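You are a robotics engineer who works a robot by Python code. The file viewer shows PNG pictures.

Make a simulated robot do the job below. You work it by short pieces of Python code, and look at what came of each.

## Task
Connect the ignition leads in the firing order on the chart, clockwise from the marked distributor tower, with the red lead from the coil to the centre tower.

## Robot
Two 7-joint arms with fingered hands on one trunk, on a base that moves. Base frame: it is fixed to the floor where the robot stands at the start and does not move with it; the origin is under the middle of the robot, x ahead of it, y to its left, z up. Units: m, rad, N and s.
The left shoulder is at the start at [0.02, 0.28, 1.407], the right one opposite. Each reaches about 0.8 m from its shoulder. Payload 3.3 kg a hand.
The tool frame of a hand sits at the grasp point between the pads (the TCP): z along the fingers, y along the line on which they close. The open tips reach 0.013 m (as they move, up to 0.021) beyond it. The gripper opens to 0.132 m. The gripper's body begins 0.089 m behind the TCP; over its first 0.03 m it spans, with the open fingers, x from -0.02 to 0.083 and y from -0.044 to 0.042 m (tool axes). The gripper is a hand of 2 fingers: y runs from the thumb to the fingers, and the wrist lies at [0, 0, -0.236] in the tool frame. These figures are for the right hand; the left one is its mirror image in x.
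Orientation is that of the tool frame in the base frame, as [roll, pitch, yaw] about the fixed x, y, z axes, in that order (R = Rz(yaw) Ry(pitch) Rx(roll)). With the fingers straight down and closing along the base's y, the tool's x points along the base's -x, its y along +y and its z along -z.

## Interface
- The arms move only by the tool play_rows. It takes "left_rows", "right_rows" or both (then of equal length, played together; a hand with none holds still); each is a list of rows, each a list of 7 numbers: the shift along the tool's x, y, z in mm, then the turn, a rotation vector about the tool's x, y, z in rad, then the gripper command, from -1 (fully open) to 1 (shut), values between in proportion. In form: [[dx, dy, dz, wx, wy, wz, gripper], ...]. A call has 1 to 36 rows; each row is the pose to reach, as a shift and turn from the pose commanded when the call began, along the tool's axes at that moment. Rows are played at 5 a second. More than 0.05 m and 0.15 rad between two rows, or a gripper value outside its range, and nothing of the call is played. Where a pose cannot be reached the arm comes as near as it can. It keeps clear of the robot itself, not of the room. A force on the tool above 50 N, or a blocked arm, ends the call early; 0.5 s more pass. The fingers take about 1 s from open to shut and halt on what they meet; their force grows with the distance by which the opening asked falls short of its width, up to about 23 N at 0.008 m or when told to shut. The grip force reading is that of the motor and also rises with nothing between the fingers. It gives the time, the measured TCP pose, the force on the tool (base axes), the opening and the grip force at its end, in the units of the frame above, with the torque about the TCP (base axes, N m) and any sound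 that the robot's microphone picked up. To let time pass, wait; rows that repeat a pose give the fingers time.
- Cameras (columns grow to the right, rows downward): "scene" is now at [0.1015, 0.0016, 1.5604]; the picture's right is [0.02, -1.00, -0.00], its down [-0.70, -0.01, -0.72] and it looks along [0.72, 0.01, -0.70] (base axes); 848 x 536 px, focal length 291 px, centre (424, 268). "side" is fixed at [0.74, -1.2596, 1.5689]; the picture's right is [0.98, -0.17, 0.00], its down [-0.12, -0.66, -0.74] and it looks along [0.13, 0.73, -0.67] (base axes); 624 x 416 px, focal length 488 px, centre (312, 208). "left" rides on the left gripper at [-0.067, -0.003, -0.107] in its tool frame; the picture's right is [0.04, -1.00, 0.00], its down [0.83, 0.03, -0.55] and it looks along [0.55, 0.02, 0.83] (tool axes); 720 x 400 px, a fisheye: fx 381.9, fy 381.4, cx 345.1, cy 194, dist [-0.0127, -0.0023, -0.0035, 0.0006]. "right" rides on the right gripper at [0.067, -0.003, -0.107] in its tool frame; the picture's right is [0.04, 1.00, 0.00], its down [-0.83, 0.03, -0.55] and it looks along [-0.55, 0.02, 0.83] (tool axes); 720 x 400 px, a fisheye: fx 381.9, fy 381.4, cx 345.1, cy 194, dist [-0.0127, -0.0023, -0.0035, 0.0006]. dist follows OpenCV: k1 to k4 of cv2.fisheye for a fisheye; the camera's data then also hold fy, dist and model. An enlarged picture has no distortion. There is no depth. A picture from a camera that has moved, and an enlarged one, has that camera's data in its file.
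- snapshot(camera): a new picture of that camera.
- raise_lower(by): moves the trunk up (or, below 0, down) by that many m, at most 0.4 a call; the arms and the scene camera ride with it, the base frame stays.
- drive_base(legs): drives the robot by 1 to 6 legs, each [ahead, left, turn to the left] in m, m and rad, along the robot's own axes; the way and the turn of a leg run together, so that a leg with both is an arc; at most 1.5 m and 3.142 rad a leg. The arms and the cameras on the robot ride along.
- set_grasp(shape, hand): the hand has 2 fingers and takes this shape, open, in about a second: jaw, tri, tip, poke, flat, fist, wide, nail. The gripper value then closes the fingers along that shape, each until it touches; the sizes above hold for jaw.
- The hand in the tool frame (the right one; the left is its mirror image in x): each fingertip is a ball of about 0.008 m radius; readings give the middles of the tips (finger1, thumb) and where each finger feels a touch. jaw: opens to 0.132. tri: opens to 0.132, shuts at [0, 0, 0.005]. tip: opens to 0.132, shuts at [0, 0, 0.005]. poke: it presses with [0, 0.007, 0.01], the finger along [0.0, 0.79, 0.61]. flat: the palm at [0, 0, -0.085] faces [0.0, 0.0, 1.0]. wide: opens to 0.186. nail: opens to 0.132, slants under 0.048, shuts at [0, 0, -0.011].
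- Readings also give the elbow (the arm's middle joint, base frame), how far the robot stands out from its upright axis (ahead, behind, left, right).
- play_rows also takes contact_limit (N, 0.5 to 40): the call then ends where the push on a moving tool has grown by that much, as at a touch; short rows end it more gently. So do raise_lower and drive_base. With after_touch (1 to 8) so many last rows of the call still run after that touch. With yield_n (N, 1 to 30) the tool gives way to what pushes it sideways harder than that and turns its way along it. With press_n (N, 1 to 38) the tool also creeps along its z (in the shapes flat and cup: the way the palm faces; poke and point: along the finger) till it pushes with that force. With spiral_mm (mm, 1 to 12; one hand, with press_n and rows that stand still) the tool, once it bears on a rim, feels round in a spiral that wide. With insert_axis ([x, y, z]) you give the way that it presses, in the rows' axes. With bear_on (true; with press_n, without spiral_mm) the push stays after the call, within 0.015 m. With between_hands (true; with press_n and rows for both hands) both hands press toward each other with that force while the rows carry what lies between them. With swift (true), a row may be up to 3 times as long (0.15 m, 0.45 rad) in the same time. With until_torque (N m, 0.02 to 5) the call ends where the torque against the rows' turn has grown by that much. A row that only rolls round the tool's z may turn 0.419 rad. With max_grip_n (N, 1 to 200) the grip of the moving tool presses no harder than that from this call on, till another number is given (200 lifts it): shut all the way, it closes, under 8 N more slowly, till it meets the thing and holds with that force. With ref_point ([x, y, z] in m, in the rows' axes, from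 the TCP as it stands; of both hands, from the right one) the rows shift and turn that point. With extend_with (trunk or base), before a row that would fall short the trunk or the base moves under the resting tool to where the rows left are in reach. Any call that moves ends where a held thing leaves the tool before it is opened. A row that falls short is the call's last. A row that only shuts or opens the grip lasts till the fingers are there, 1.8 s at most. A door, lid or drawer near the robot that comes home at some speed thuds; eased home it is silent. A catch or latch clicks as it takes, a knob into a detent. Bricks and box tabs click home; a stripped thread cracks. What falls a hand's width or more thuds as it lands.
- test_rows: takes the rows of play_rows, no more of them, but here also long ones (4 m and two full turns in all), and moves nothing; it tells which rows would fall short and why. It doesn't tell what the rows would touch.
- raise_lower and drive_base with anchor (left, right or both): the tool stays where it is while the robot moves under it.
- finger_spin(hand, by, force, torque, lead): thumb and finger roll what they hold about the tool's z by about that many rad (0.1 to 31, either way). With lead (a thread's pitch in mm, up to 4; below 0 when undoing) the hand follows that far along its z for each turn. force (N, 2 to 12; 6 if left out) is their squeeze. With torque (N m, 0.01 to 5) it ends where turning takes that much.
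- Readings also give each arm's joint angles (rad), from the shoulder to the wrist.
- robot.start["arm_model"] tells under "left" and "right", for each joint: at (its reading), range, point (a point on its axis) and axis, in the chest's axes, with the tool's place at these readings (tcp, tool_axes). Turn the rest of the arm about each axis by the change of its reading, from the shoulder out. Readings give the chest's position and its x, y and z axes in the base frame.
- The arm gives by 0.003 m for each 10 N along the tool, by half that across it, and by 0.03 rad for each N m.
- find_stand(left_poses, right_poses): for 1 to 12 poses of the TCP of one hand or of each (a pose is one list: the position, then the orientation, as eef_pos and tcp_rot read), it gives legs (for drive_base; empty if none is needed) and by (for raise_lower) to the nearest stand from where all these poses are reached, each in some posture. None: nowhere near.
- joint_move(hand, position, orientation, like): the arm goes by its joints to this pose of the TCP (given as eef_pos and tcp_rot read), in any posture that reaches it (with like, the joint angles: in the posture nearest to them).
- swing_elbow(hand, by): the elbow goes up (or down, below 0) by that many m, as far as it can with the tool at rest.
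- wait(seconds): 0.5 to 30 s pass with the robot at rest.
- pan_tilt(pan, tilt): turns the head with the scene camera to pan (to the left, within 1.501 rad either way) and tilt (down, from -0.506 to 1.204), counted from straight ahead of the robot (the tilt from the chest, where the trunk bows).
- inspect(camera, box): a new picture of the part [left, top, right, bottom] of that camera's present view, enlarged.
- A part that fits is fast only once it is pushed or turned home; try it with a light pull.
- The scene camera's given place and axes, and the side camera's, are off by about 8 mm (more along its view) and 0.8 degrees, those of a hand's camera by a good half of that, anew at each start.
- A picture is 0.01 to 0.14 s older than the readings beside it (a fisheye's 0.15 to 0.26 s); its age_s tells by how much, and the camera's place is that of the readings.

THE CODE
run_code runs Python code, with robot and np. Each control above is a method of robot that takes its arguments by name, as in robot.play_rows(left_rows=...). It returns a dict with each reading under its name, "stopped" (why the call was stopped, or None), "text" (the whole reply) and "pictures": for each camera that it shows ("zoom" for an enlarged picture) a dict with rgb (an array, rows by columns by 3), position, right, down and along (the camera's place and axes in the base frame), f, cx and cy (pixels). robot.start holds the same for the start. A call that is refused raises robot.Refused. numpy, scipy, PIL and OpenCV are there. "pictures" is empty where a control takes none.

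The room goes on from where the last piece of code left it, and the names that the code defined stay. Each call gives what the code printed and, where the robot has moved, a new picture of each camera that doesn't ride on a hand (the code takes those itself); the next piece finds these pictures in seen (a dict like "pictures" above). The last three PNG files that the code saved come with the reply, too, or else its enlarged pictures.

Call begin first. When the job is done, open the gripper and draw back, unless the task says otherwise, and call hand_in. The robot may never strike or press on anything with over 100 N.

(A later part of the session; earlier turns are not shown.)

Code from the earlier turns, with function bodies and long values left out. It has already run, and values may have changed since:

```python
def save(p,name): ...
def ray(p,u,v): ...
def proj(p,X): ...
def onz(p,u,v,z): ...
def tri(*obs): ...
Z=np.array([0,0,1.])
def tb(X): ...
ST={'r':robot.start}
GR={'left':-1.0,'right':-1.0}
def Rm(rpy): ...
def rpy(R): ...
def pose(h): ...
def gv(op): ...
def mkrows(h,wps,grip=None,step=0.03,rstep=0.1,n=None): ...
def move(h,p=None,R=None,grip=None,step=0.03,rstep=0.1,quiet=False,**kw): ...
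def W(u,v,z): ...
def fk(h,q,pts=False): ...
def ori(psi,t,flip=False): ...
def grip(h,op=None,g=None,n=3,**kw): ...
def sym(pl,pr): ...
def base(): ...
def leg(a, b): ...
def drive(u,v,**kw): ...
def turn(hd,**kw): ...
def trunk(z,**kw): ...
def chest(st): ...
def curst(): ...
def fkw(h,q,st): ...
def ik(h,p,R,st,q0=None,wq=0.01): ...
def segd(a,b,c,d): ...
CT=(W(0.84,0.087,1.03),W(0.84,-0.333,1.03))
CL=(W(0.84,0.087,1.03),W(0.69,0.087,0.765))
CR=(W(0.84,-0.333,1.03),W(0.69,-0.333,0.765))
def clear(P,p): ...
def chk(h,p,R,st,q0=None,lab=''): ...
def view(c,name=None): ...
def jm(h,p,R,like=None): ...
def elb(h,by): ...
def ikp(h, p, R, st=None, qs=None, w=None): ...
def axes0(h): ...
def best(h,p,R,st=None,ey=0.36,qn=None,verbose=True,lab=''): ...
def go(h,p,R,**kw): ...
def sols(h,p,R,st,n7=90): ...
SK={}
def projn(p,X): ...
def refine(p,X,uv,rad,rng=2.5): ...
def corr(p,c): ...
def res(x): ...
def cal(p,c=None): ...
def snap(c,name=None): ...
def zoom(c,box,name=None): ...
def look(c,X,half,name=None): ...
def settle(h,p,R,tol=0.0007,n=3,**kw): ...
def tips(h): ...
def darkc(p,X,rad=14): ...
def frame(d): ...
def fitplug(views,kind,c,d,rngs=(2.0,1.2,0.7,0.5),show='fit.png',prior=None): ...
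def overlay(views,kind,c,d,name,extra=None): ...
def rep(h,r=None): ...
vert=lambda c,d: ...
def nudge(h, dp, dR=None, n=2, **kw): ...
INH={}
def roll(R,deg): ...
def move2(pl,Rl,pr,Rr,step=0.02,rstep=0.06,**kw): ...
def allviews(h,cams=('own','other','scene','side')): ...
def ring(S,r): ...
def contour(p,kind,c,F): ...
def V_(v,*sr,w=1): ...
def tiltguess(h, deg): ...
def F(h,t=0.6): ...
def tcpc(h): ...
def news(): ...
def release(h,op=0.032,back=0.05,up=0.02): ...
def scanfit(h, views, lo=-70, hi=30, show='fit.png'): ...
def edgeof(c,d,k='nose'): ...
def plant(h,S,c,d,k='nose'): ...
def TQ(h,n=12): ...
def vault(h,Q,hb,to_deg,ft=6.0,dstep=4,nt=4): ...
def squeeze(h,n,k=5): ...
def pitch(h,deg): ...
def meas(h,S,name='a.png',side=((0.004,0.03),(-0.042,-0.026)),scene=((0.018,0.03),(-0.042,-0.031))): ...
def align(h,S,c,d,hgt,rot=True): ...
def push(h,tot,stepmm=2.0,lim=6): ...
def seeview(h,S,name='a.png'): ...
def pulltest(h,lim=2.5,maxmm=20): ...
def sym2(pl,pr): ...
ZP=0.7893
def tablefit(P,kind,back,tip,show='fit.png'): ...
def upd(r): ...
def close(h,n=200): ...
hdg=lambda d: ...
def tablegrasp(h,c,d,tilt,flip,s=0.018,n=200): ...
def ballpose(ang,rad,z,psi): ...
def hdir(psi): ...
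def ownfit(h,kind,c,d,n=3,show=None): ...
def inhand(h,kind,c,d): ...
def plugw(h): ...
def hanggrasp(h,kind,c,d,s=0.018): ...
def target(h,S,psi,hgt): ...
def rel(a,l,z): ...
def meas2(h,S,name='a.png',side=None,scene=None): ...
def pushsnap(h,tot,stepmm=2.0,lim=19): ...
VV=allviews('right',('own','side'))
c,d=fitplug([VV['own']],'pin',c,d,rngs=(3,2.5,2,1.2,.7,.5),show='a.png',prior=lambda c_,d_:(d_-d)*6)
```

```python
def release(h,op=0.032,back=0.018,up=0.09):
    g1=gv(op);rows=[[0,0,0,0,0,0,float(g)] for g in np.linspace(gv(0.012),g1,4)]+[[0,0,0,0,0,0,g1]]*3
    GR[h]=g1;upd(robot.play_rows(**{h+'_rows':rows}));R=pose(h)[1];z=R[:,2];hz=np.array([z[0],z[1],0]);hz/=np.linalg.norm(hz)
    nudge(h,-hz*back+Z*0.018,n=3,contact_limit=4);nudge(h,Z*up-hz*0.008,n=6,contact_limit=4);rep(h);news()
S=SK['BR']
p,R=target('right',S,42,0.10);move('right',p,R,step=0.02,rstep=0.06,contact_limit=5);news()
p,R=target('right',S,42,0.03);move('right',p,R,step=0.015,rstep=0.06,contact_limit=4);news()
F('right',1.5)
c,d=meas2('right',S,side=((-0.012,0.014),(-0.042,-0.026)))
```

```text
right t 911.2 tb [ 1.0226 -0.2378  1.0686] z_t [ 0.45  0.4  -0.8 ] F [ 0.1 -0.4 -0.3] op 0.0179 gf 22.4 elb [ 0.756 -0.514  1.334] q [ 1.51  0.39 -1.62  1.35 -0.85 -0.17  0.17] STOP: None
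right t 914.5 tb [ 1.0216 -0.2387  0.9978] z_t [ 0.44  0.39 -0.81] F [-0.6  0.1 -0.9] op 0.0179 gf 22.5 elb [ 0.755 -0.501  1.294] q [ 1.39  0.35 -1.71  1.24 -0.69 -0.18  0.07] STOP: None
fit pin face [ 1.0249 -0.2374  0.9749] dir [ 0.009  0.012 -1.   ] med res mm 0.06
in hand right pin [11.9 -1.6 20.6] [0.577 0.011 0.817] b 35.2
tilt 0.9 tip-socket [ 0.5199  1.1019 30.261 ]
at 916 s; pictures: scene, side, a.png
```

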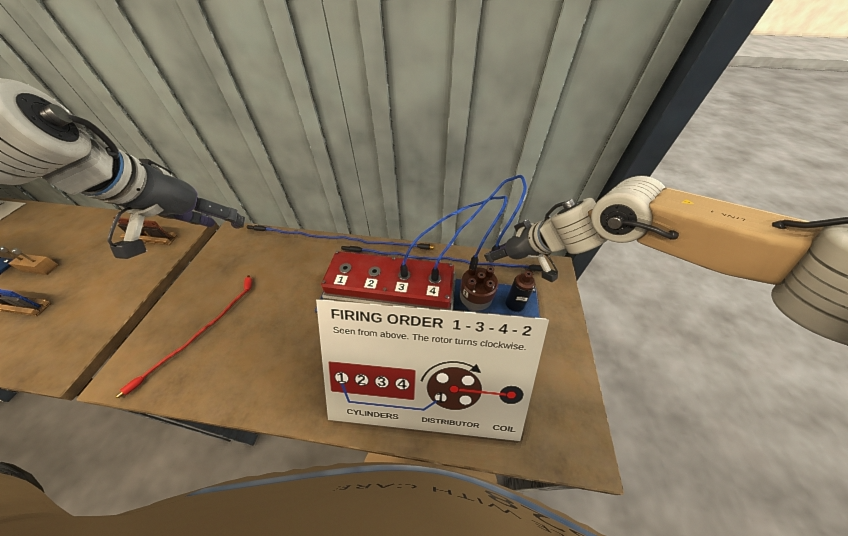

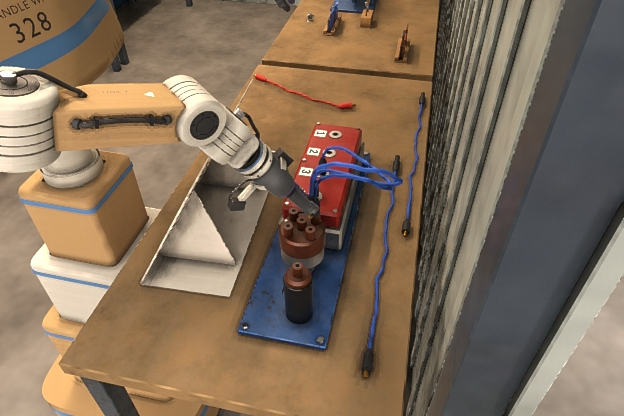

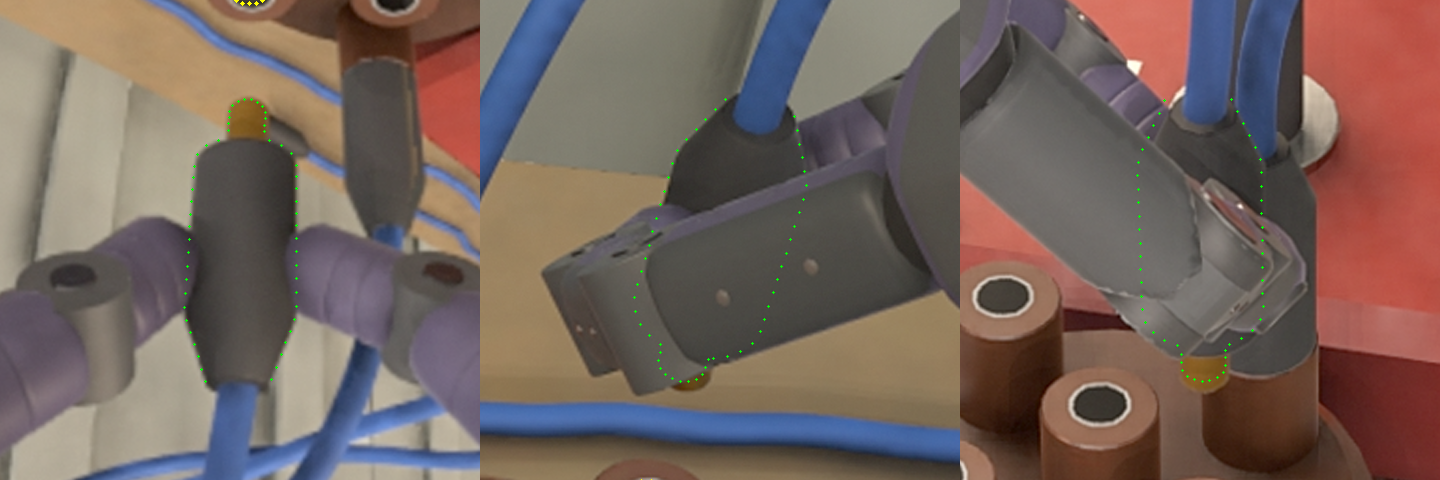

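```python
print(align('right',S,c,d,0.005));news()
c,d=meas2('right',S,side=((0.004,0.014),(-0.042,-0.026)))
```

```text
[-0.12 -0.07 -0.54]
fit pin face [ 1.0241 -0.2389  0.9492] dir [-0.017 -0.012 -1.   ] med res mm 0.08
in hand right pin [11.  -1.4 22. ] [0.596 0.013 0.803] b 36.6
tilt 1.2 tip-socket [-0.6823 -0.6931  4.5426]
at 918 s; pictures: scene, side, a.png
```

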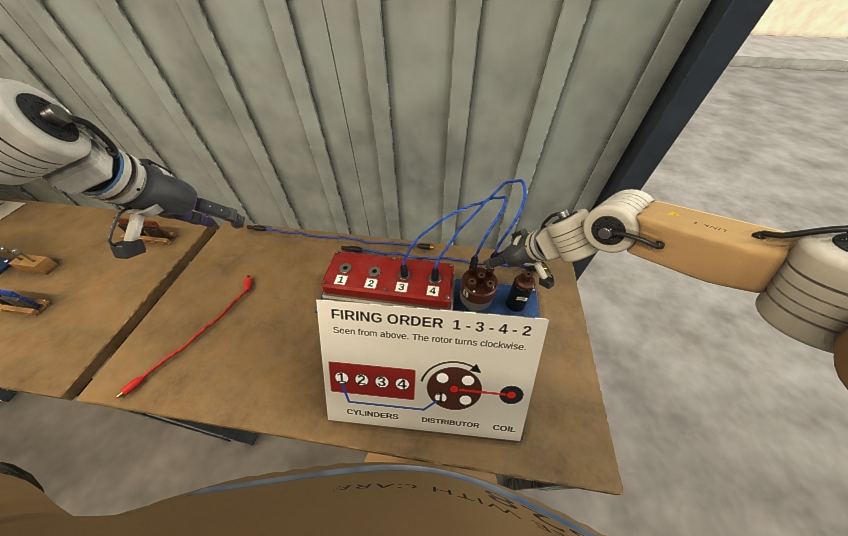

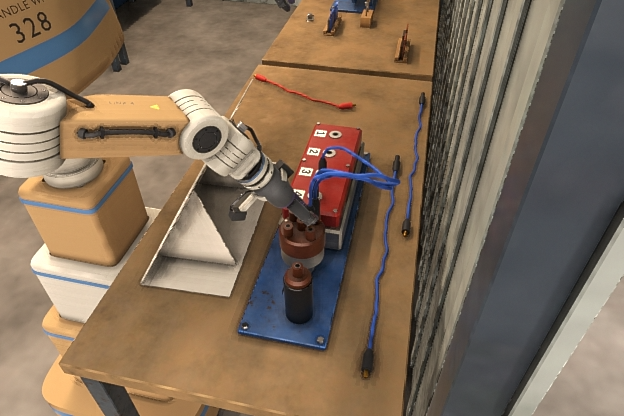

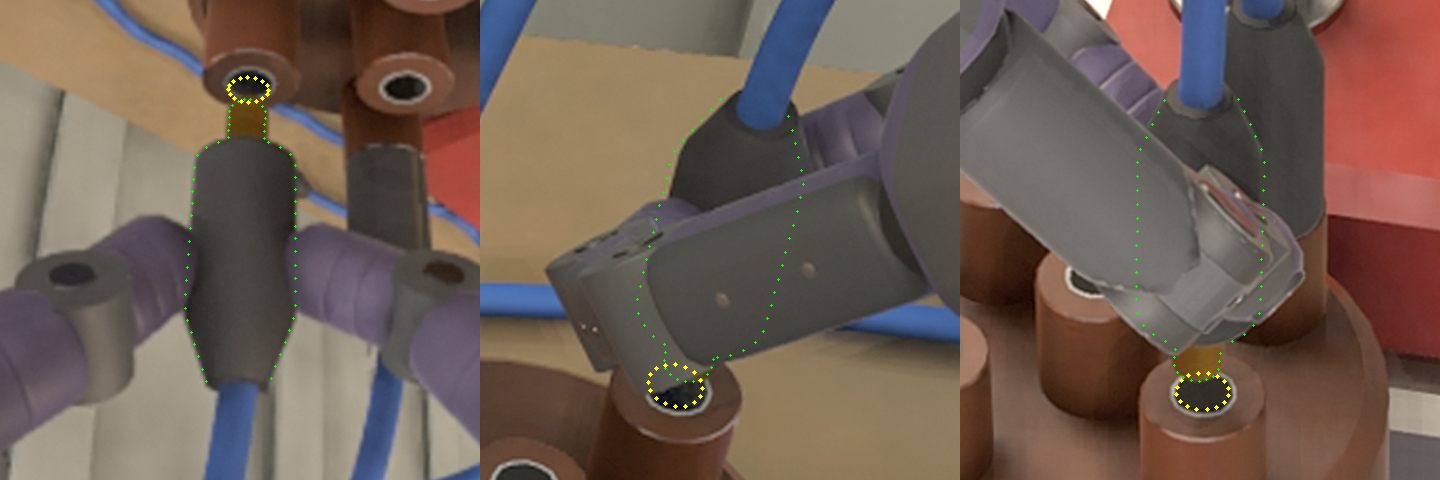

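```python
nudge('right',W(0.0007,0.0005,0),n=2);F('right')
sn=pushsnap('right',12,2.0,9)
VV=seeview('right',S)
```

```text
cmd 2.0 moved [-2.7 -0.4 -2.4] F [-0.15  0.3  -0.33] gf 23.2 None
cmd 4.0 moved [-1.  -0.7 -5.3] F [ 0.    0.46 -0.27] gf 23.2 None
cmd 6.0 moved [-1.7  0.4 -6.7] F [-0.45  0.01 -0.09] gf 22.8 None
cmd 8.0 moved [-0.2  0.4 -8.7] F [-1.24  0.2   1.65] gf 23.6 None
cmd 10.0 moved [-2.8 -0.8 -8.4] F [-1.06  0.45  2.45] gf 22.9 None
cmd 12.0 moved [ -0.3  -1.4 -13.3] F [-1.42  0.62  2.81] gf 22.6 None
at 927 s; pictures: scene, side, a.png
```

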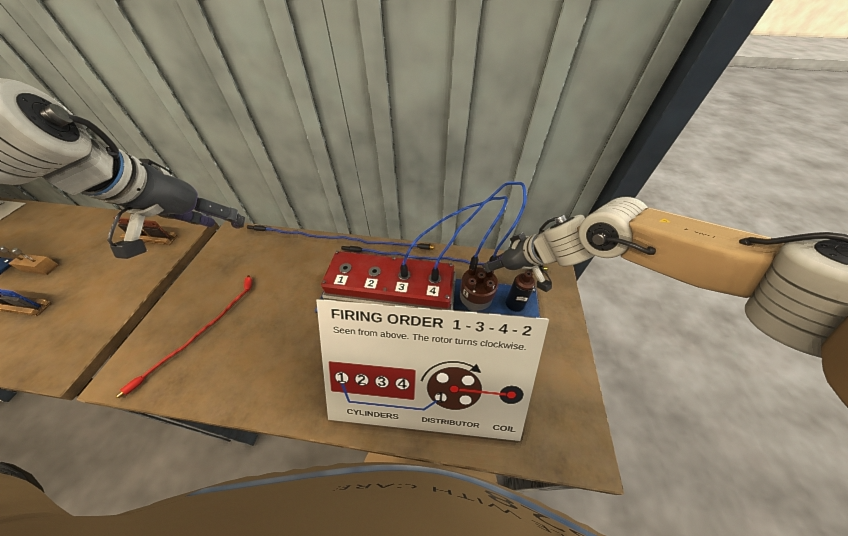

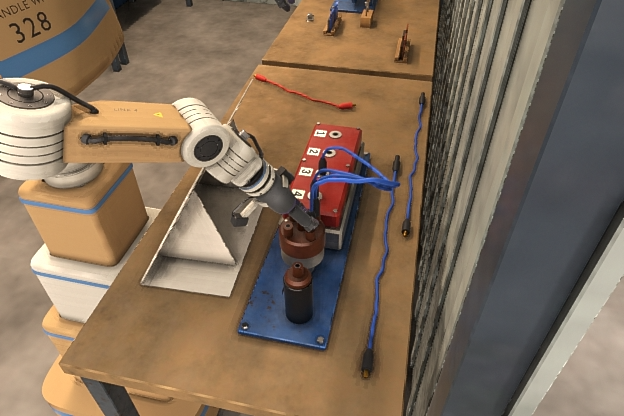

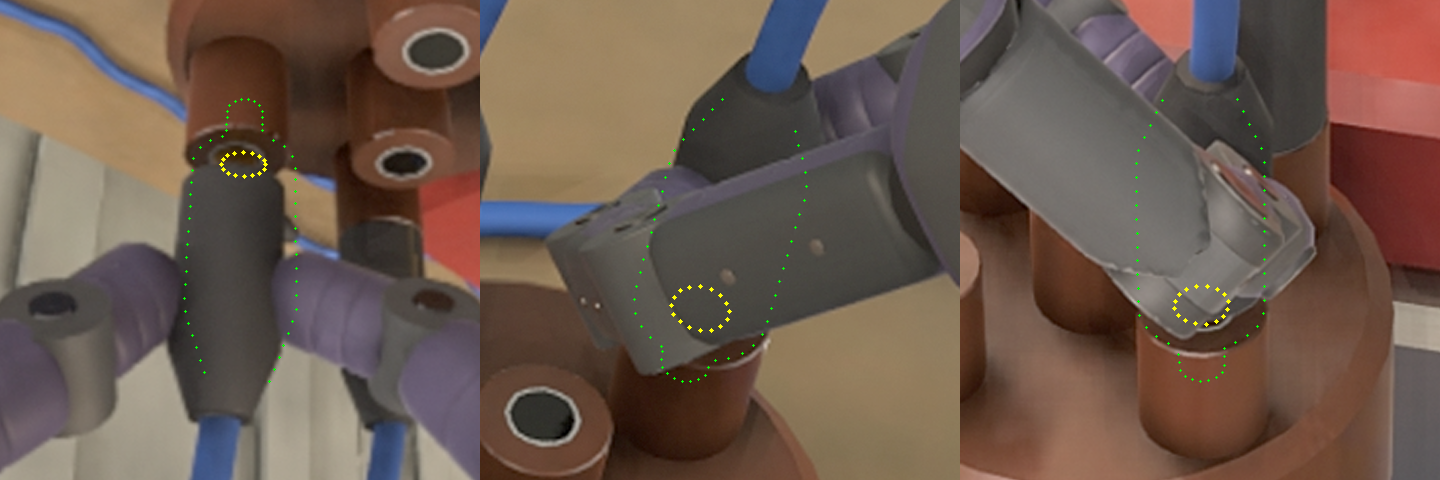

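```python
nudge('right',W(-0.001,0.0005,0),n=2);print(F('right'))
sn=pushsnap('right',18,2.0,18);print(sn)
VV=seeview('right',S)
```

```text
[-0.22  0.13  1.83]
cmd 2.0 moved [ 0.1  0.5 -0.6] F [-0.35 -0.23  3.22] gf 23.1 None
cmd 4.0 moved [-0.6  0.4 -2.2] F [-0.03 -0.48  5.87] gf 23.5 None
cmd 6.0 moved [-1.2 -0.3 -1.2] F [-0.56 -0.54  8.87] gf 23.1 None
cmd 8.0 moved [-0.8 -0.6 -2.4] F [-0.44 -0.46 11.18] gf 23.2 None
cmd 10.0 moved [ 0.2  0.3 -2.9] F [-0.75 -1.04 13.3 ] gf 23.1 None
cmd 12.0 moved [-1.   0.5 -7.3] F [-0.18 -0.39  9.89] gf 22.8 None
   NEWS (935.0, 'heard: snap')
True
at 935 s; pictures: scene, side, a.png
```

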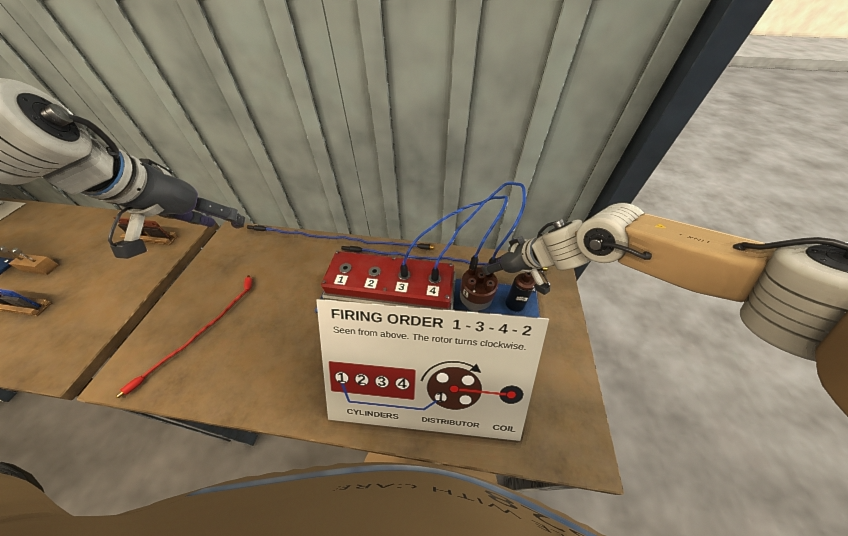

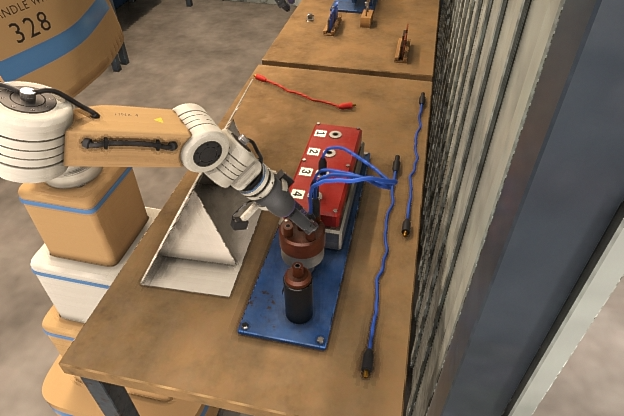

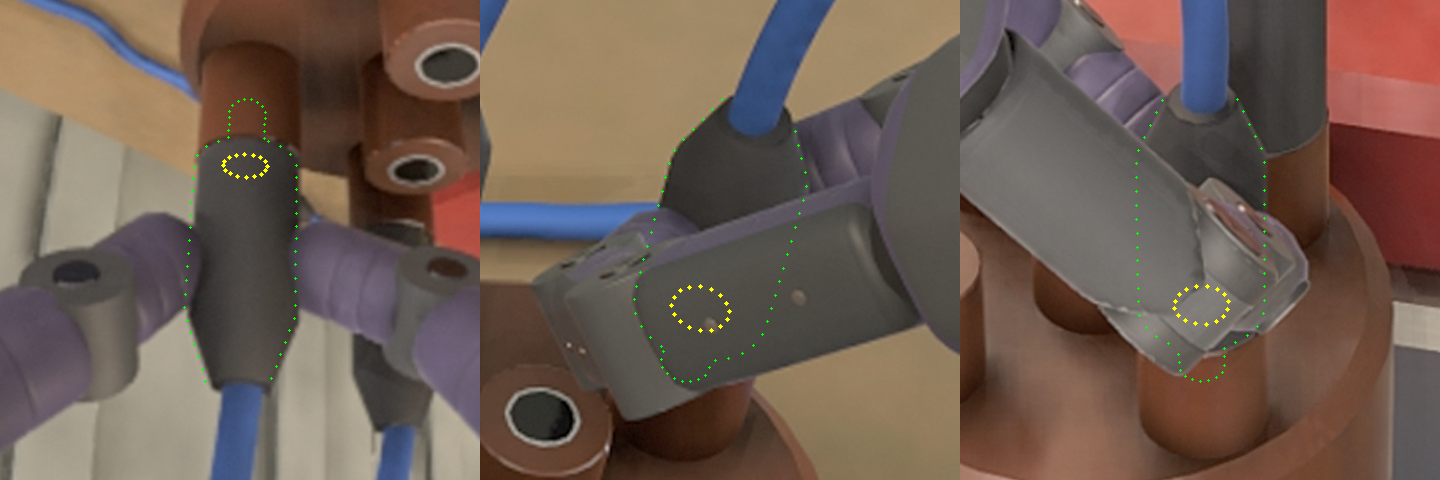

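```python
pulltest('right')
release('right',op=0.030)
move('right',W(0.95,-0.33,1.18),None,contact_limit=5);news()
a=zoom('side',[240,110,440,300],'a.png');b=zoom('scene',[300,150,600,330],'b.png')
```

```text
pull [ 0.7  0.4 -0.3] F [0.91 0.38 4.24]
  pull [-0.9  0.1  1. ] F [ 0.72 -0.41 -2.75]
  back [ 0.07 -1.87  2.36]
right t 946.7 tb [ 1.0033 -0.2568  1.063 ] z_t [ 0.44  0.38 -0.81] F [0.2 0.6 0.1] op 0.0288 gf 0.2 elb [ 0.747 -0.537  1.333] q [ 1.52  0.46 -1.66  1.47 -0.86 -0.2   0.2 ] STOP: None
right t 953.0 tb [ 0.9486 -0.3321  1.1788] z_t [ 0.44  0.38 -0.81] F [0.2 0.2 0.6] op 0.0288 gf 0.2 elb [ 0.701 -0.612  1.399] q [ 1.79  0.77 -1.55  1.85 -1.12 -0.04  0.38] STOP: None
at 953 s; pictures: scene, side, a.png, b.png
```

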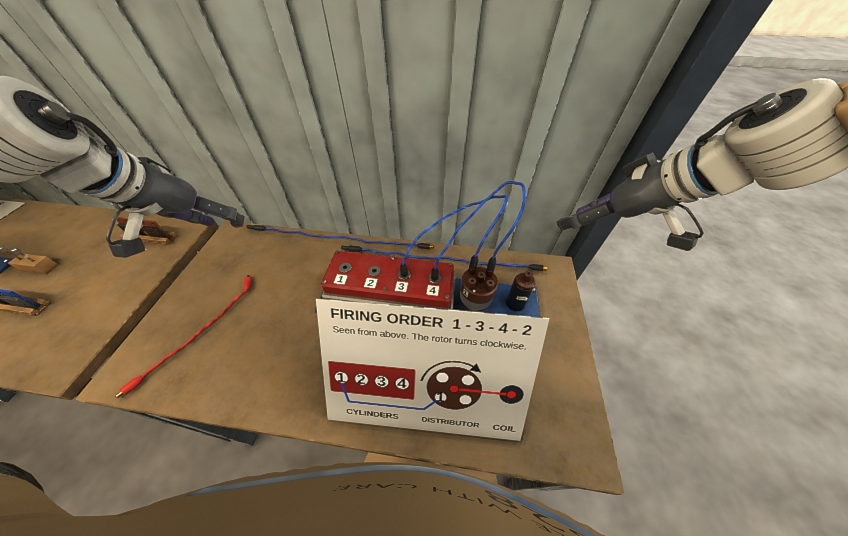

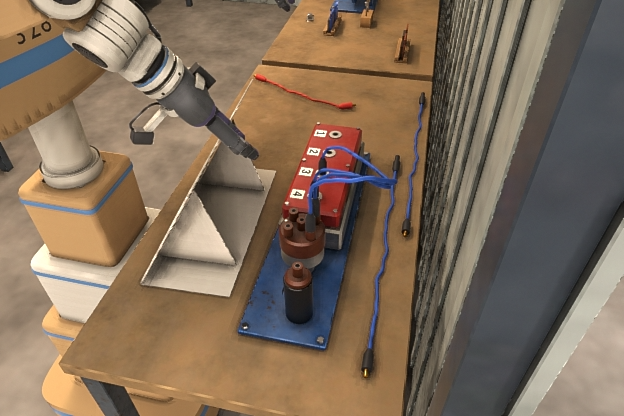

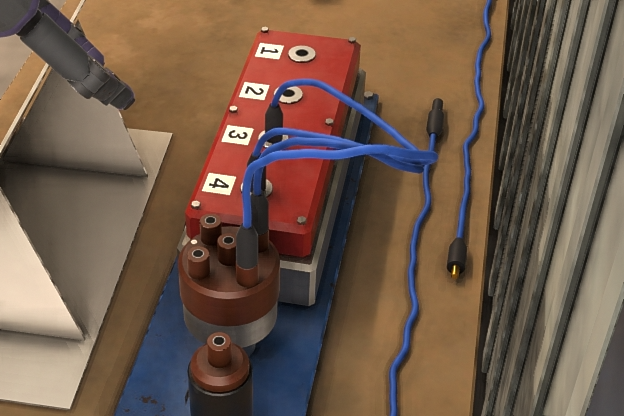

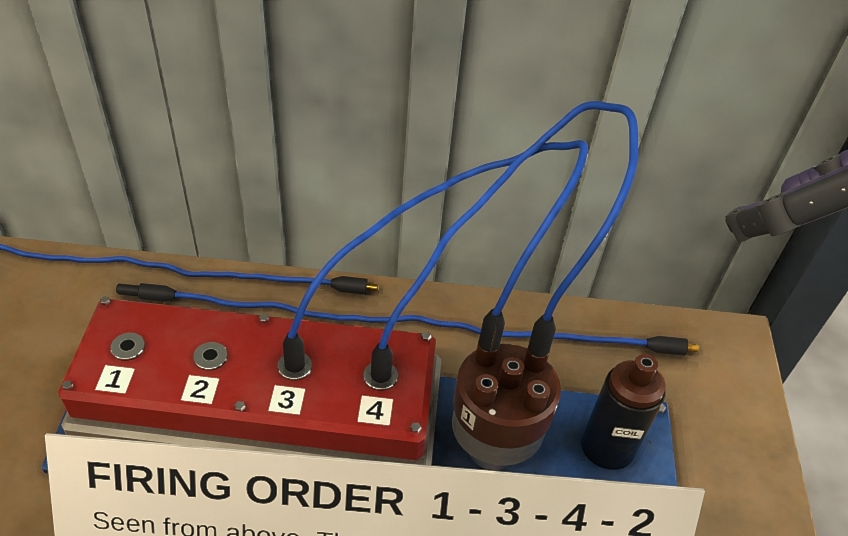

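```python
z1=zoom('scene',[90,250,290,410],'a.png')
s=snap('scene');sd=snap('side')
print(CT,CL,CR)
P=W(0.975,0.455,ZP);R=ori(25,55,True)
for st in ([0.44,0.30,58,1.2],[0.44,0.30,40,1.2],[0.45,0.32,25,1.2],[0.45,0.32,10,1.2],[0.40,0.36,30,1.2],[0.28,0.6,0,1.2],[0.28,0.6,15,1.2],[0.44,0.30,45,1.25],[0.44,0.30,45,1.3]):
    best('right',P,R,st=st,lab=str(st))
```

```text
(array([ 0.8067, -0.2498,  1.03  ]), array([ 0.6418, -0.6361,  1.03  ])) (array([ 0.8067, -0.2498,  1.03  ]), array([ 0.6687, -0.1909,  0.765 ])) (array([ 0.6418, -0.6361,  1.03  ]), array([ 0.5038, -0.5772,  0.765 ]))
[0.44, 0.3, 58, 1.2]   best right mg 0.41 q [-0.13  0.07 -0.35  1.91  1.05 -0.73  1.38] elb [0.69 0.16 0.91] wr [0.8  0.37 0.92] chart [0.096, 0.096, 0.267, 0.287] fkerr 0.0004
[0.44, 0.3, 40, 1.2]   best right mg 0.56 q [ 1.24  0.37 -2.01  1.61 -0.75 -1.28 -1.88] elb [0.89 0.21 1.1 ] wr [0.8  0.37 0.92] chart [0.131, 0.145, 0.276, 0.287] fkerr 0.0011
[0.45, 0.32, 25, 1.2]   best right mg 0.55 q [ 0.65  0.22 -1.4   1.41  0.58 -1.07  2.45] elb [0.77 0.12 0.97] wr [0.8  0.37 0.92] chart [0.046, 0.046, 0.221, 0.286] fkerr 0.0008
[0.45, 0.32, 10, 1.2]   best right mg 0.34 q [ 0.77 -0.06 -1.45  1.08  0.24 -0.88  2.65] elb [0.71 0.13 0.99] wr [0.8  0.37 0.92] chart [0.101, 0.101, 0.22, 0.286] fkerr 0.0008
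[0.4, 0.36, 30, 1.2]   best right mg 0.76 q [ 0.43  0.36 -1.    1.53  0.53 -0.95  2.21] elb [0.71 0.13 0.95] wr [0.8  0.37 0.92] chart [0.081, 0.081, 0.23, 0.286] fkerr 0.0006
[0.28, 0.6, 0, 1.2]   no solution
[0.28, 0.6, 15, 1.2]   best right mg 0.69 q [ 0.49  0.29 -0.12  1.06 -0.39 -0.49  1.91] elb [0.55 0.3  0.97] wr [0.8  0.37 0.92] chart [0.307, 0.249, 0.25, 0.287] fkerr 0.0003
[0.44, 0.3, 45, 1.25]   best right mg 0.55 q [ 0.18  0.22 -0.82  1.47  0.92 -0.78  1.91] elb [0.73 0.14 0.97] wr [0.8  0.37 0.92] chart [0.079, 0.079, 0.243, 0.287] fkerr 0.0005
[0.44, 0.3, 45, 1.3]   best right mg 0.55 q [ 0.36  0.33 -1.23  1.22  0.83 -0.84  2.45] elb [0.78 0.15 1.04] wr [0.8  0.37 0.92] chart [0.082, 0.082, 0.225, 0.287] fkerr 0.0008
at 953 s; pictures: a.png
```

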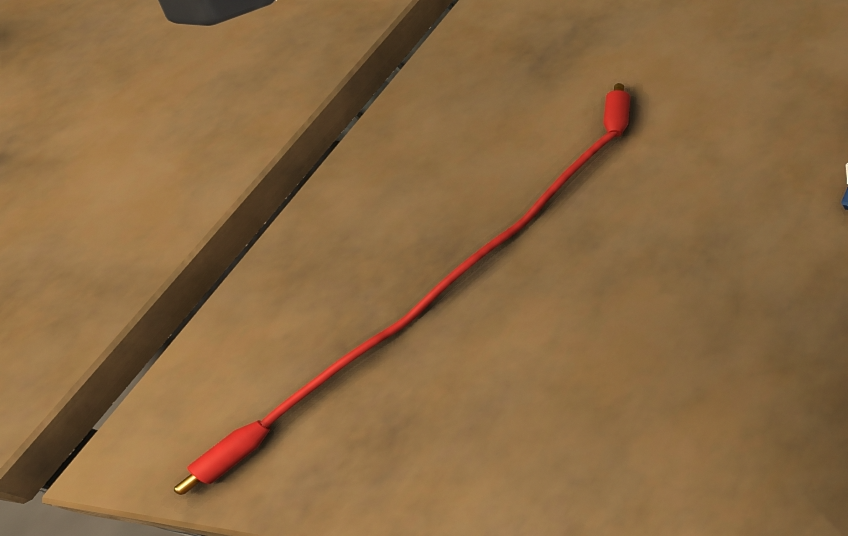

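```python
# chart has moved slightly: update the clearance model
CT=(W(0.817,0.104,1.03),W(0.841,-0.33,1.03));CL=(CT[0],W(0.66,0.09,0.78));CR=(CT[1],W(0.683,-0.333,0.78))
move2(W(0.90,0.22,1.22),ori(-15,40,True),W(0.93,-0.36,1.25),ori(20,60,False));news()
drive(0.26,-0.15)
drive(0.26,0.58)
turn(20)
rep('left');rep('right')
```

```text
left t 955.8 tb [0.9017 0.2208 1.2197] z_t [ 0.62 -0.17 -0.76] F [-0.4  0.8 -0.3] op 0.0311 gf 0.0 elb [0.564 0.401 1.409] q [ 2.25  1.29 -1.88  2.14 -1.18 -0.06  0.61] STOP: None
right t 955.8 tb [ 0.93   -0.3573  1.2497] z_t [ 0.81  0.3  -0.5 ] F [ 0.   0.2 -0.9] op 0.0288 gf 0.0 elb [ 0.663 -0.655  1.395] q [ 1.82  0.96 -1.48  2.38 -1.13 -0.6   0.97] STOP: None
base [ 0.2626 -0.1502  0.1457] stop None
base [0.2629 0.5763 0.0884] stop None
base [ 0.2581  0.5785 19.7409] stop None
left t 962.9 tb [0.5529 1.0755 1.221 ] z_t [ 0.64  0.05 -0.76] F [-0.8  1.2  0.2] op 0.0311 gf 0.0 elb [0.174 1.132 1.409] q [ 2.25  1.3  -1.88  2.15 -1.18 -0.06  0.61] STOP: None
right t 962.9 tb [0.7759 0.5406 1.2497] z_t [ 0.66  0.55 -0.51] F [ 0.2 -0.7  0. ] op 0.0288 gf 0.0 elb [0.621 0.174 1.399] q [ 1.82  0.96 -1.48  2.38 -1.14 -0.6   0.97] STOP: None
at 963 s; pictures: scene, side
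```

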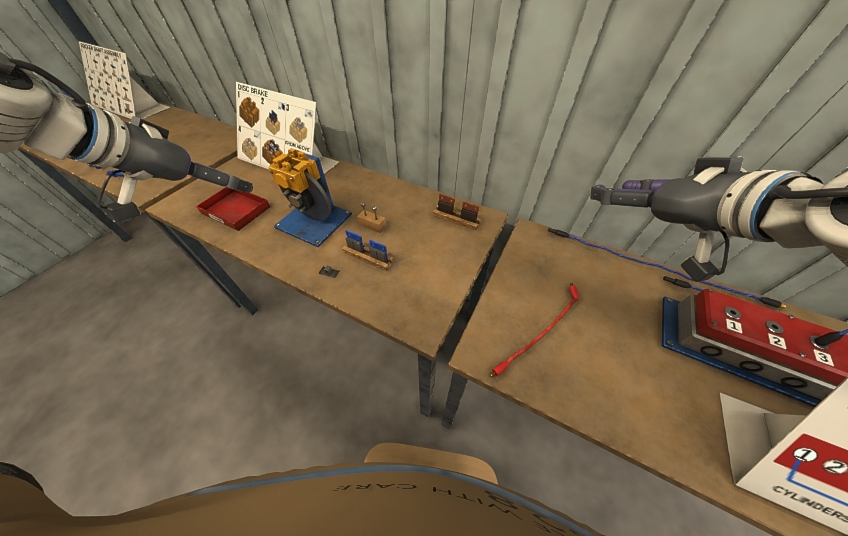

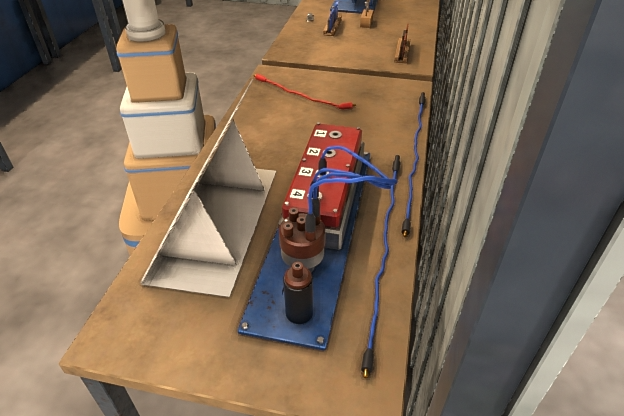

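```python
R=ori(25,55,True);P=W(0.975,0.455,ZP)
st=curst();st[3]=1.2
q=best('right',P,R,st=st)
go('right',W(0.86,0.42,1.16),R,qn=q);news()
trunk(1.2);rep('right');rep('left')
move('right',P-R[:,2]*0.0045+Z*0.06,R,contact_limit=5);news()
F('right',1.0)
Pc=snap('right','a.png')
```

```text
best right mg 0.68 q [ 0.48  0.28 -0.01  1.06 -0.37 -0.52  1.85] elb [0.55 0.3  0.96] wr [0.8  0.37 0.92] chart [0.282, 0.235, 0.237, 0.277] fkerr 0.0003
   best right mg 0.28 q [ 0.5  -0.1   0.25  2.14  0.71 -1.73  0.55] elb [0.52 0.4  1.11] wr [0.68 0.34 1.3 ] chart [0.417, 0.398, 0.378, 0.338] fkerr 0.0004
right t 967.1 tb [0.86   0.4189 1.1594] z_t [ 0.74  0.34 -0.58] F [0.2 0.2 0.1] op 0.0288 gf 0.0 elb [0.584 0.159 1.472] q [-0.74  2.24  0.33  2.16 -0.23 -0.6  -2.4 ] STOP: None
chest [0.4725, 0.4274, 1.1992] stop None
right t 969.5 tb [0.8603 0.4189 1.0089] z_t [ 0.74  0.34 -0.57] F [-0.1 -0.6 -0.3] op 0.0288 gf 0.0 elb [0.587 0.165 1.331] q [-0.68  2.27  0.26  2.17 -0.18 -0.6  -2.39] STOP: None
left t 969.5 tb [0.5532 1.0762 1.0689] z_t [ 0.64  0.05 -0.76] F [ 0.3 -0.4 -0.1] op 0.0311 gf 0.2 elb [0.198 1.14  1.211] q [ 1.59  1.28 -1.02  2.15 -1.45 -0.1   0.59] STOP: None
right t 975.2 tb [0.934  0.443  0.9037] z_t [ 0.74  0.35 -0.57] F [ 1.1 -1.1  0.4] op 0.0288 gf 0.1 elb [0.655 0.252 1.263] q [-1.16  2.55  0.24  1.69  0.18 -0.53 -2.35] STOP: None
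   >> right hand out of reach, approached as far as the arm can: row 5 (row 5: joint 1, 2 at its end (1 is at the shoulder); short by 0.009 m and 0.0 rad)
   NEWS (975.2, 'right hand out of reach, approached as far as the arm can: row 5 (row 5: joint 1, 2 at its end (1 is at the shoulder); short by 0.009 m and 0.0 rad)')
at 976 s; pictures: scene, side, a.png
```

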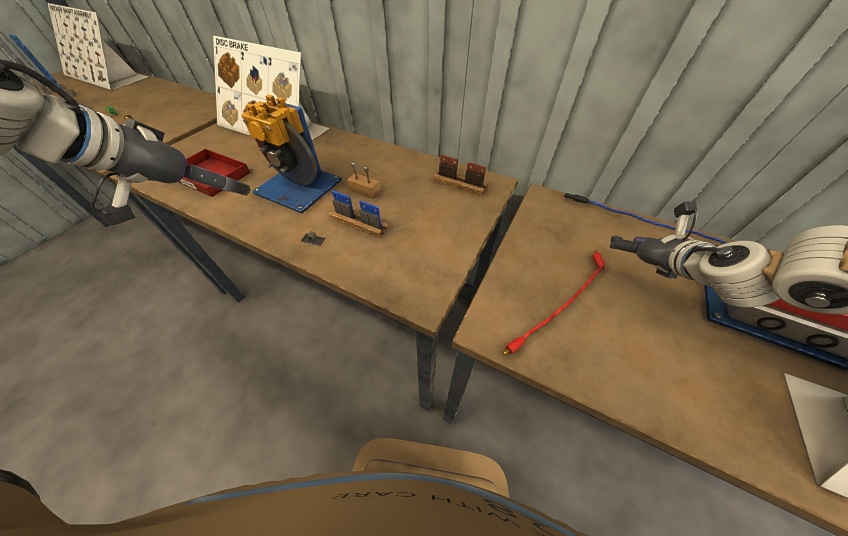

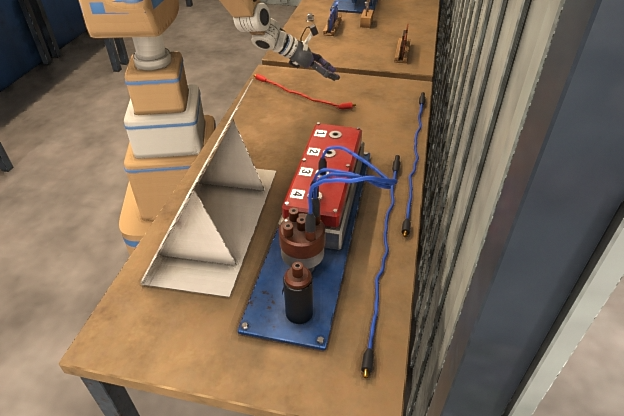

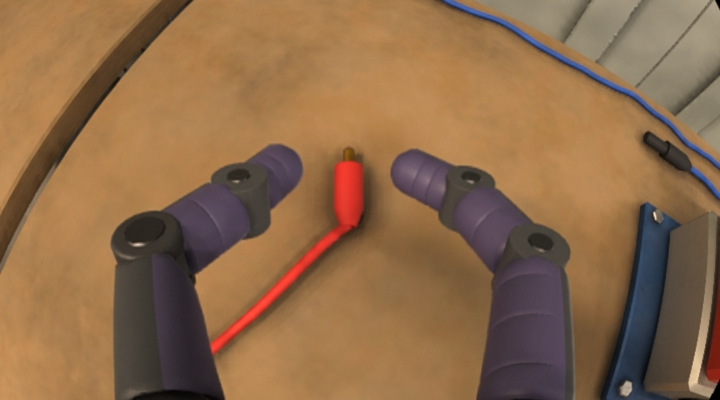

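```python
move('right',W(0.92,0.43,1.02),R,contact_limit=5);news()
Pt=W(0.96,0.43,1.0);R2_=ori(25,70,True)
q2=best('right',Pt,R2_,qn=q)
so=sols('right',Pt,R2_,curst());so=sorted(so,key=lambda s:np.abs(s[0]-q).sum())
for s_ in so[:4]: print(s_[0].round(2),round(s_[1],2),tb(s_[3]).round(2))
```

```text
right t 981.8 tb [0.9199 0.4299 1.0201] z_t [ 0.74  0.34 -0.58] F [ 0.3 -0.5  0.1] op 0.0288 gf 0.0 elb [0.606 0.187 1.324] q [-0.78  2.35  0.36  1.92 -0.2  -0.42 -2.36] STOP: None
   best right mg 0.67 q [ 0.46  0.27  0.33  1.7  -0.8  -0.83  2.11] elb [0.54 0.29 0.96] wr [0.76 0.34 1.08] chart [0.278, 0.209, 0.209, 0.245] fkerr 0.0003
[ 0.45  0.3   0.3   1.7  -0.78 -0.81  2.15] 0.68 [0.54 0.28 0.96]
[ 0.44  0.33  0.26  1.7  -0.77 -0.8   2.18] 0.7 [0.54 0.27 0.96]
[ 0.46  0.27  0.33  1.7  -0.8  -0.83  2.11] 0.67 [0.54 0.29 0.96]
[ 0.44  0.36  0.23  1.7  -0.75 -0.78  2.21] 0.71 [0.54 0.27 0.96]
at 982 s; pictures: scene, side
```

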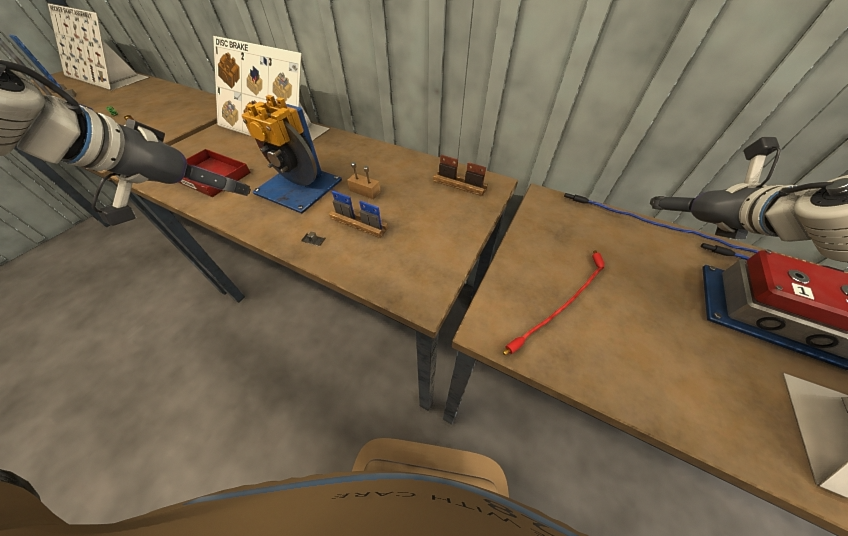

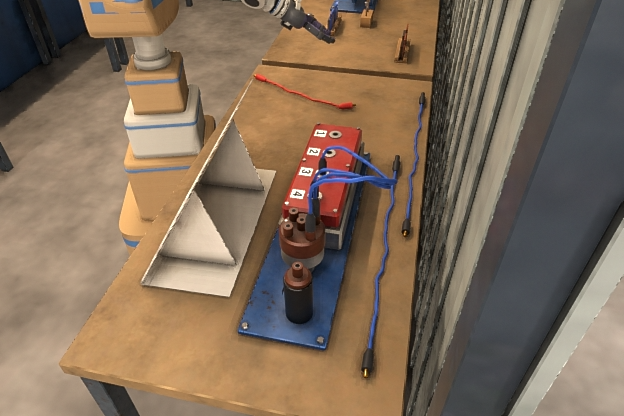

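```python
def sweep(h,qb,n=10,st=None):
    qa=np.array(ST['r'][h+'_joint angles']);st=st or curst()
    for s in np.linspace(0,1,n+1):
        qq=qa+(np.array(qb)-qa)*s;p,Rr,Pj=fkw(h,qq,st)
        print('%.1f'%s,'tcp',tb(p).round(2),'elb',tb(Pj[3]).round(2),'wr',tb(Pj[5]).round(2),'chart',[float(x) for x in clear(Pj,p)])
sweep('right',q2)
```

```text
0.0 tcp [0.92 0.43 1.03] elb [0.6  0.19 1.33] wr [0.74 0.35 1.16] chart [0.382, 0.301, 0.29, 0.286]
0.1 tcp [0.95 0.35 1.08] elb [0.57 0.14 1.31] wr [0.74 0.3  1.19] chart [0.378, 0.278, 0.258, 0.244]
0.2 tcp [0.96 0.28 1.11] elb [0.54 0.1  1.28] wr [0.74 0.25 1.2 ] chart [0.375, 0.26, 0.231, 0.204]
0.3 tcp [0.96 0.22 1.11] elb [0.51 0.07 1.24] wr [0.74 0.21 1.19] chart [0.369, 0.243, 0.207, 0.167]
0.4 tcp [0.95 0.17 1.1 ] elb [0.49 0.06 1.18] wr [0.73 0.18 1.17] chart [0.359, 0.224, 0.185, 0.131]
0.5 tcp [0.95 0.15 1.07] elb [0.48 0.06 1.13] wr [0.72 0.16 1.15] chart [0.337, 0.204, 0.163, 0.1]
0.6 tcp [0.95 0.16 1.04] elb [0.48 0.08 1.07] wr [0.73 0.17 1.12] chart [0.306, 0.183, 0.145, 0.08]
0.7 tcp [0.95 0.19 1.01] elb [0.49 0.12 1.02] wr [0.73 0.19 1.1 ] chart [0.274, 0.164, 0.138, 0.091]
0.8 tcp [0.96 0.25 0.98] elb [0.51 0.17 0.99] wr [0.74 0.23 1.08] chart [0.252, 0.154, 0.15, 0.132]
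0.9 tcp [0.96 0.33 0.98] elb [0.52 0.23 0.96] wr [0.75 0.28 1.07] chart [0.251, 0.168, 0.168, 0.186]
1.0 tcp [0.96 0.43 1.  ] elb [0.54 0.29 0.96] wr [0.76 0.34 1.08] chart [0.278, 0.209, 0.209, 0.245]
at 982 s; pictures: none, as the robot has not moved
```

```python
trunk(1.36)
Pt=W(0.96,0.43,1.16);q2=best('right',Pt,R2_,qn=q);sweep('right',q2,n=5)
jm('right',Pt,R2_,q2);news()
qn=np.array(ST['r']['right_joint angles'])
assert qn[1]<1.0 and qn[6]>0
trunk(1.2);rep('right')
move('right',P-R[:,2]*0.0045+Z*0.05,R,contact_limit=5);news()
F('right',1.0)
Pc=snap('right','a.png')
```

```text
chest [0.4679, 0.4295, 1.3598] stop None
   best right mg 0.67 q [ 0.45  0.27  0.32  1.7  -0.79 -0.82  2.11] elb [0.54 0.29 1.12] wr [0.76 0.34 1.24] chart [0.34, 0.279, 0.279, 0.318] fkerr 0.0003
0.0 tcp [0.92 0.43 1.18] elb [0.6  0.22 1.51] wr [0.74 0.35 1.32] chart [0.533, 0.417, 0.387, 0.363]
0.2 tcp [0.96 0.29 1.26] elb [0.55 0.11 1.46] wr [0.75 0.25 1.35] chart [0.51, 0.397, 0.361, 0.323]
0.4 tcp [0.96 0.18 1.26] elb [0.5  0.06 1.36] wr [0.73 0.18 1.33] chart [0.462, 0.361, 0.325, 0.275]
0.6 tcp [0.95 0.16 1.2 ] elb [0.49 0.08 1.25] wr [0.73 0.17 1.28] chart [0.397, 0.304, 0.277, 0.216]
0.8 tcp [0.96 0.25 1.15] elb [0.51 0.16 1.15] wr [0.74 0.23 1.24] chart [0.335, 0.254, 0.252, 0.214]
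1.0 tcp [0.96 0.43 1.16] elb [0.54 0.29 1.12] wr [0.76 0.34 1.24] chart [0.34, 0.279, 0.279, 0.318]
right t 989.0 tb [0.9607 0.4299 1.1587] z_t [ 0.85  0.39 -0.35] F [ 0.5 -0.6 -0.4] op 0.0288 gf 0.2 elb [0.552 0.193 1.163] q [ 0.45  0.67 -0.13  1.73 -0.55 -0.67  2.52] STOP: None
chest [0.4731, 0.4286, 1.2014] stop None
right t 991.5 tb [0.9603 0.431  0.9992] z_t [ 0.85  0.4  -0.35] F [ 0.3 -0.2  0. ] op 0.0288 gf 0.0 elb [0.542 0.264 0.963] q [ 0.44  0.37  0.22  1.73 -0.74 -0.79  2.23] STOP: None
right t 998.3 tb [0.9697 0.4525 0.8427] z_t [ 0.74  0.35 -0.57] F [0.3 0.6 0.4] op 0.0288 gf 0.0 elb [0.542 0.287 0.959] q [ 0.46  0.3   0.04  1.31 -0.48 -0.71  1.96] STOP: None
at 999 s; pictures: scene, side, a.png
```

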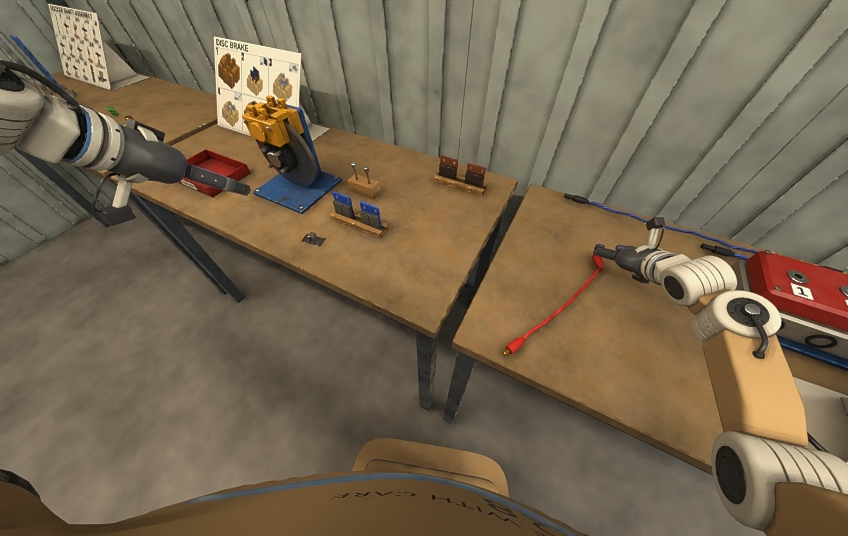

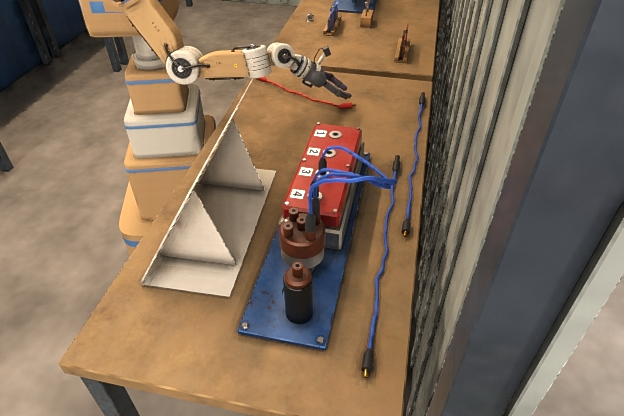

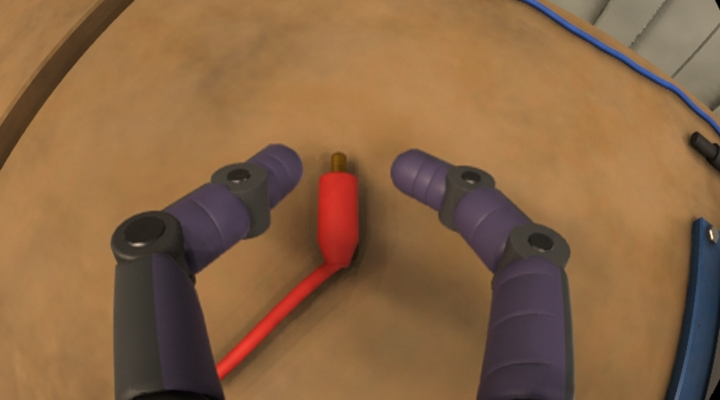

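```python
c,d=tablefit(Pc,'pin',(339,266),(339,153))
Rg=tablegrasp('right',c,d,55,True,s=0.018,n=200)
a=snap('right')
c,d=fitplug([a],'pin',c,d,prior=lambda c_,d_:np.array([(c_[2]-ZP)*1000*0.5,d_[2]*30]),show='a.png');inhand('right','pin',c,d)
```

```text
len 0.05694650012070893
fit pin face [0.9898 0.4635 0.7894] dir [0.899 0.438 0.001] med res mm 0.15
heading 25.998899151721112
hover err [-1.7997  0.8853  0.26  ]
stop contact None err [-1.4719  0.1386 -0.7355]
right t 1007.6 tb [0.9727 0.4553 0.7922] z_t [ 0.74  0.36 -0.57] F [ 0.6 -0.1 -0.2] op 0.0213 gf 23.0 elb [0.543 0.291 0.961] q [ 0.47  0.28  0.    1.12 -0.39 -0.54  1.86] STOP: None
   >> right_mean force: [0.0, -0.07, 0.03]
   touch [[-0.001, 0.0079, 0.0033], [0.0008, -0.0114, 0.0028]] tips [[-0.0006, 0.012, 0.003], [-0.0004, -0.0157, 0.0029]]
fit pin face [0.9882 0.4637 0.792 ] dir [0.898 0.44  0.022] med res mm 0.08
in hand right pin [10.4 -1.8 15.9] [ 0.591 -0.001  0.807] b 36.2
at 1008 s; pictures: scene, side, fit.png, a.png
```

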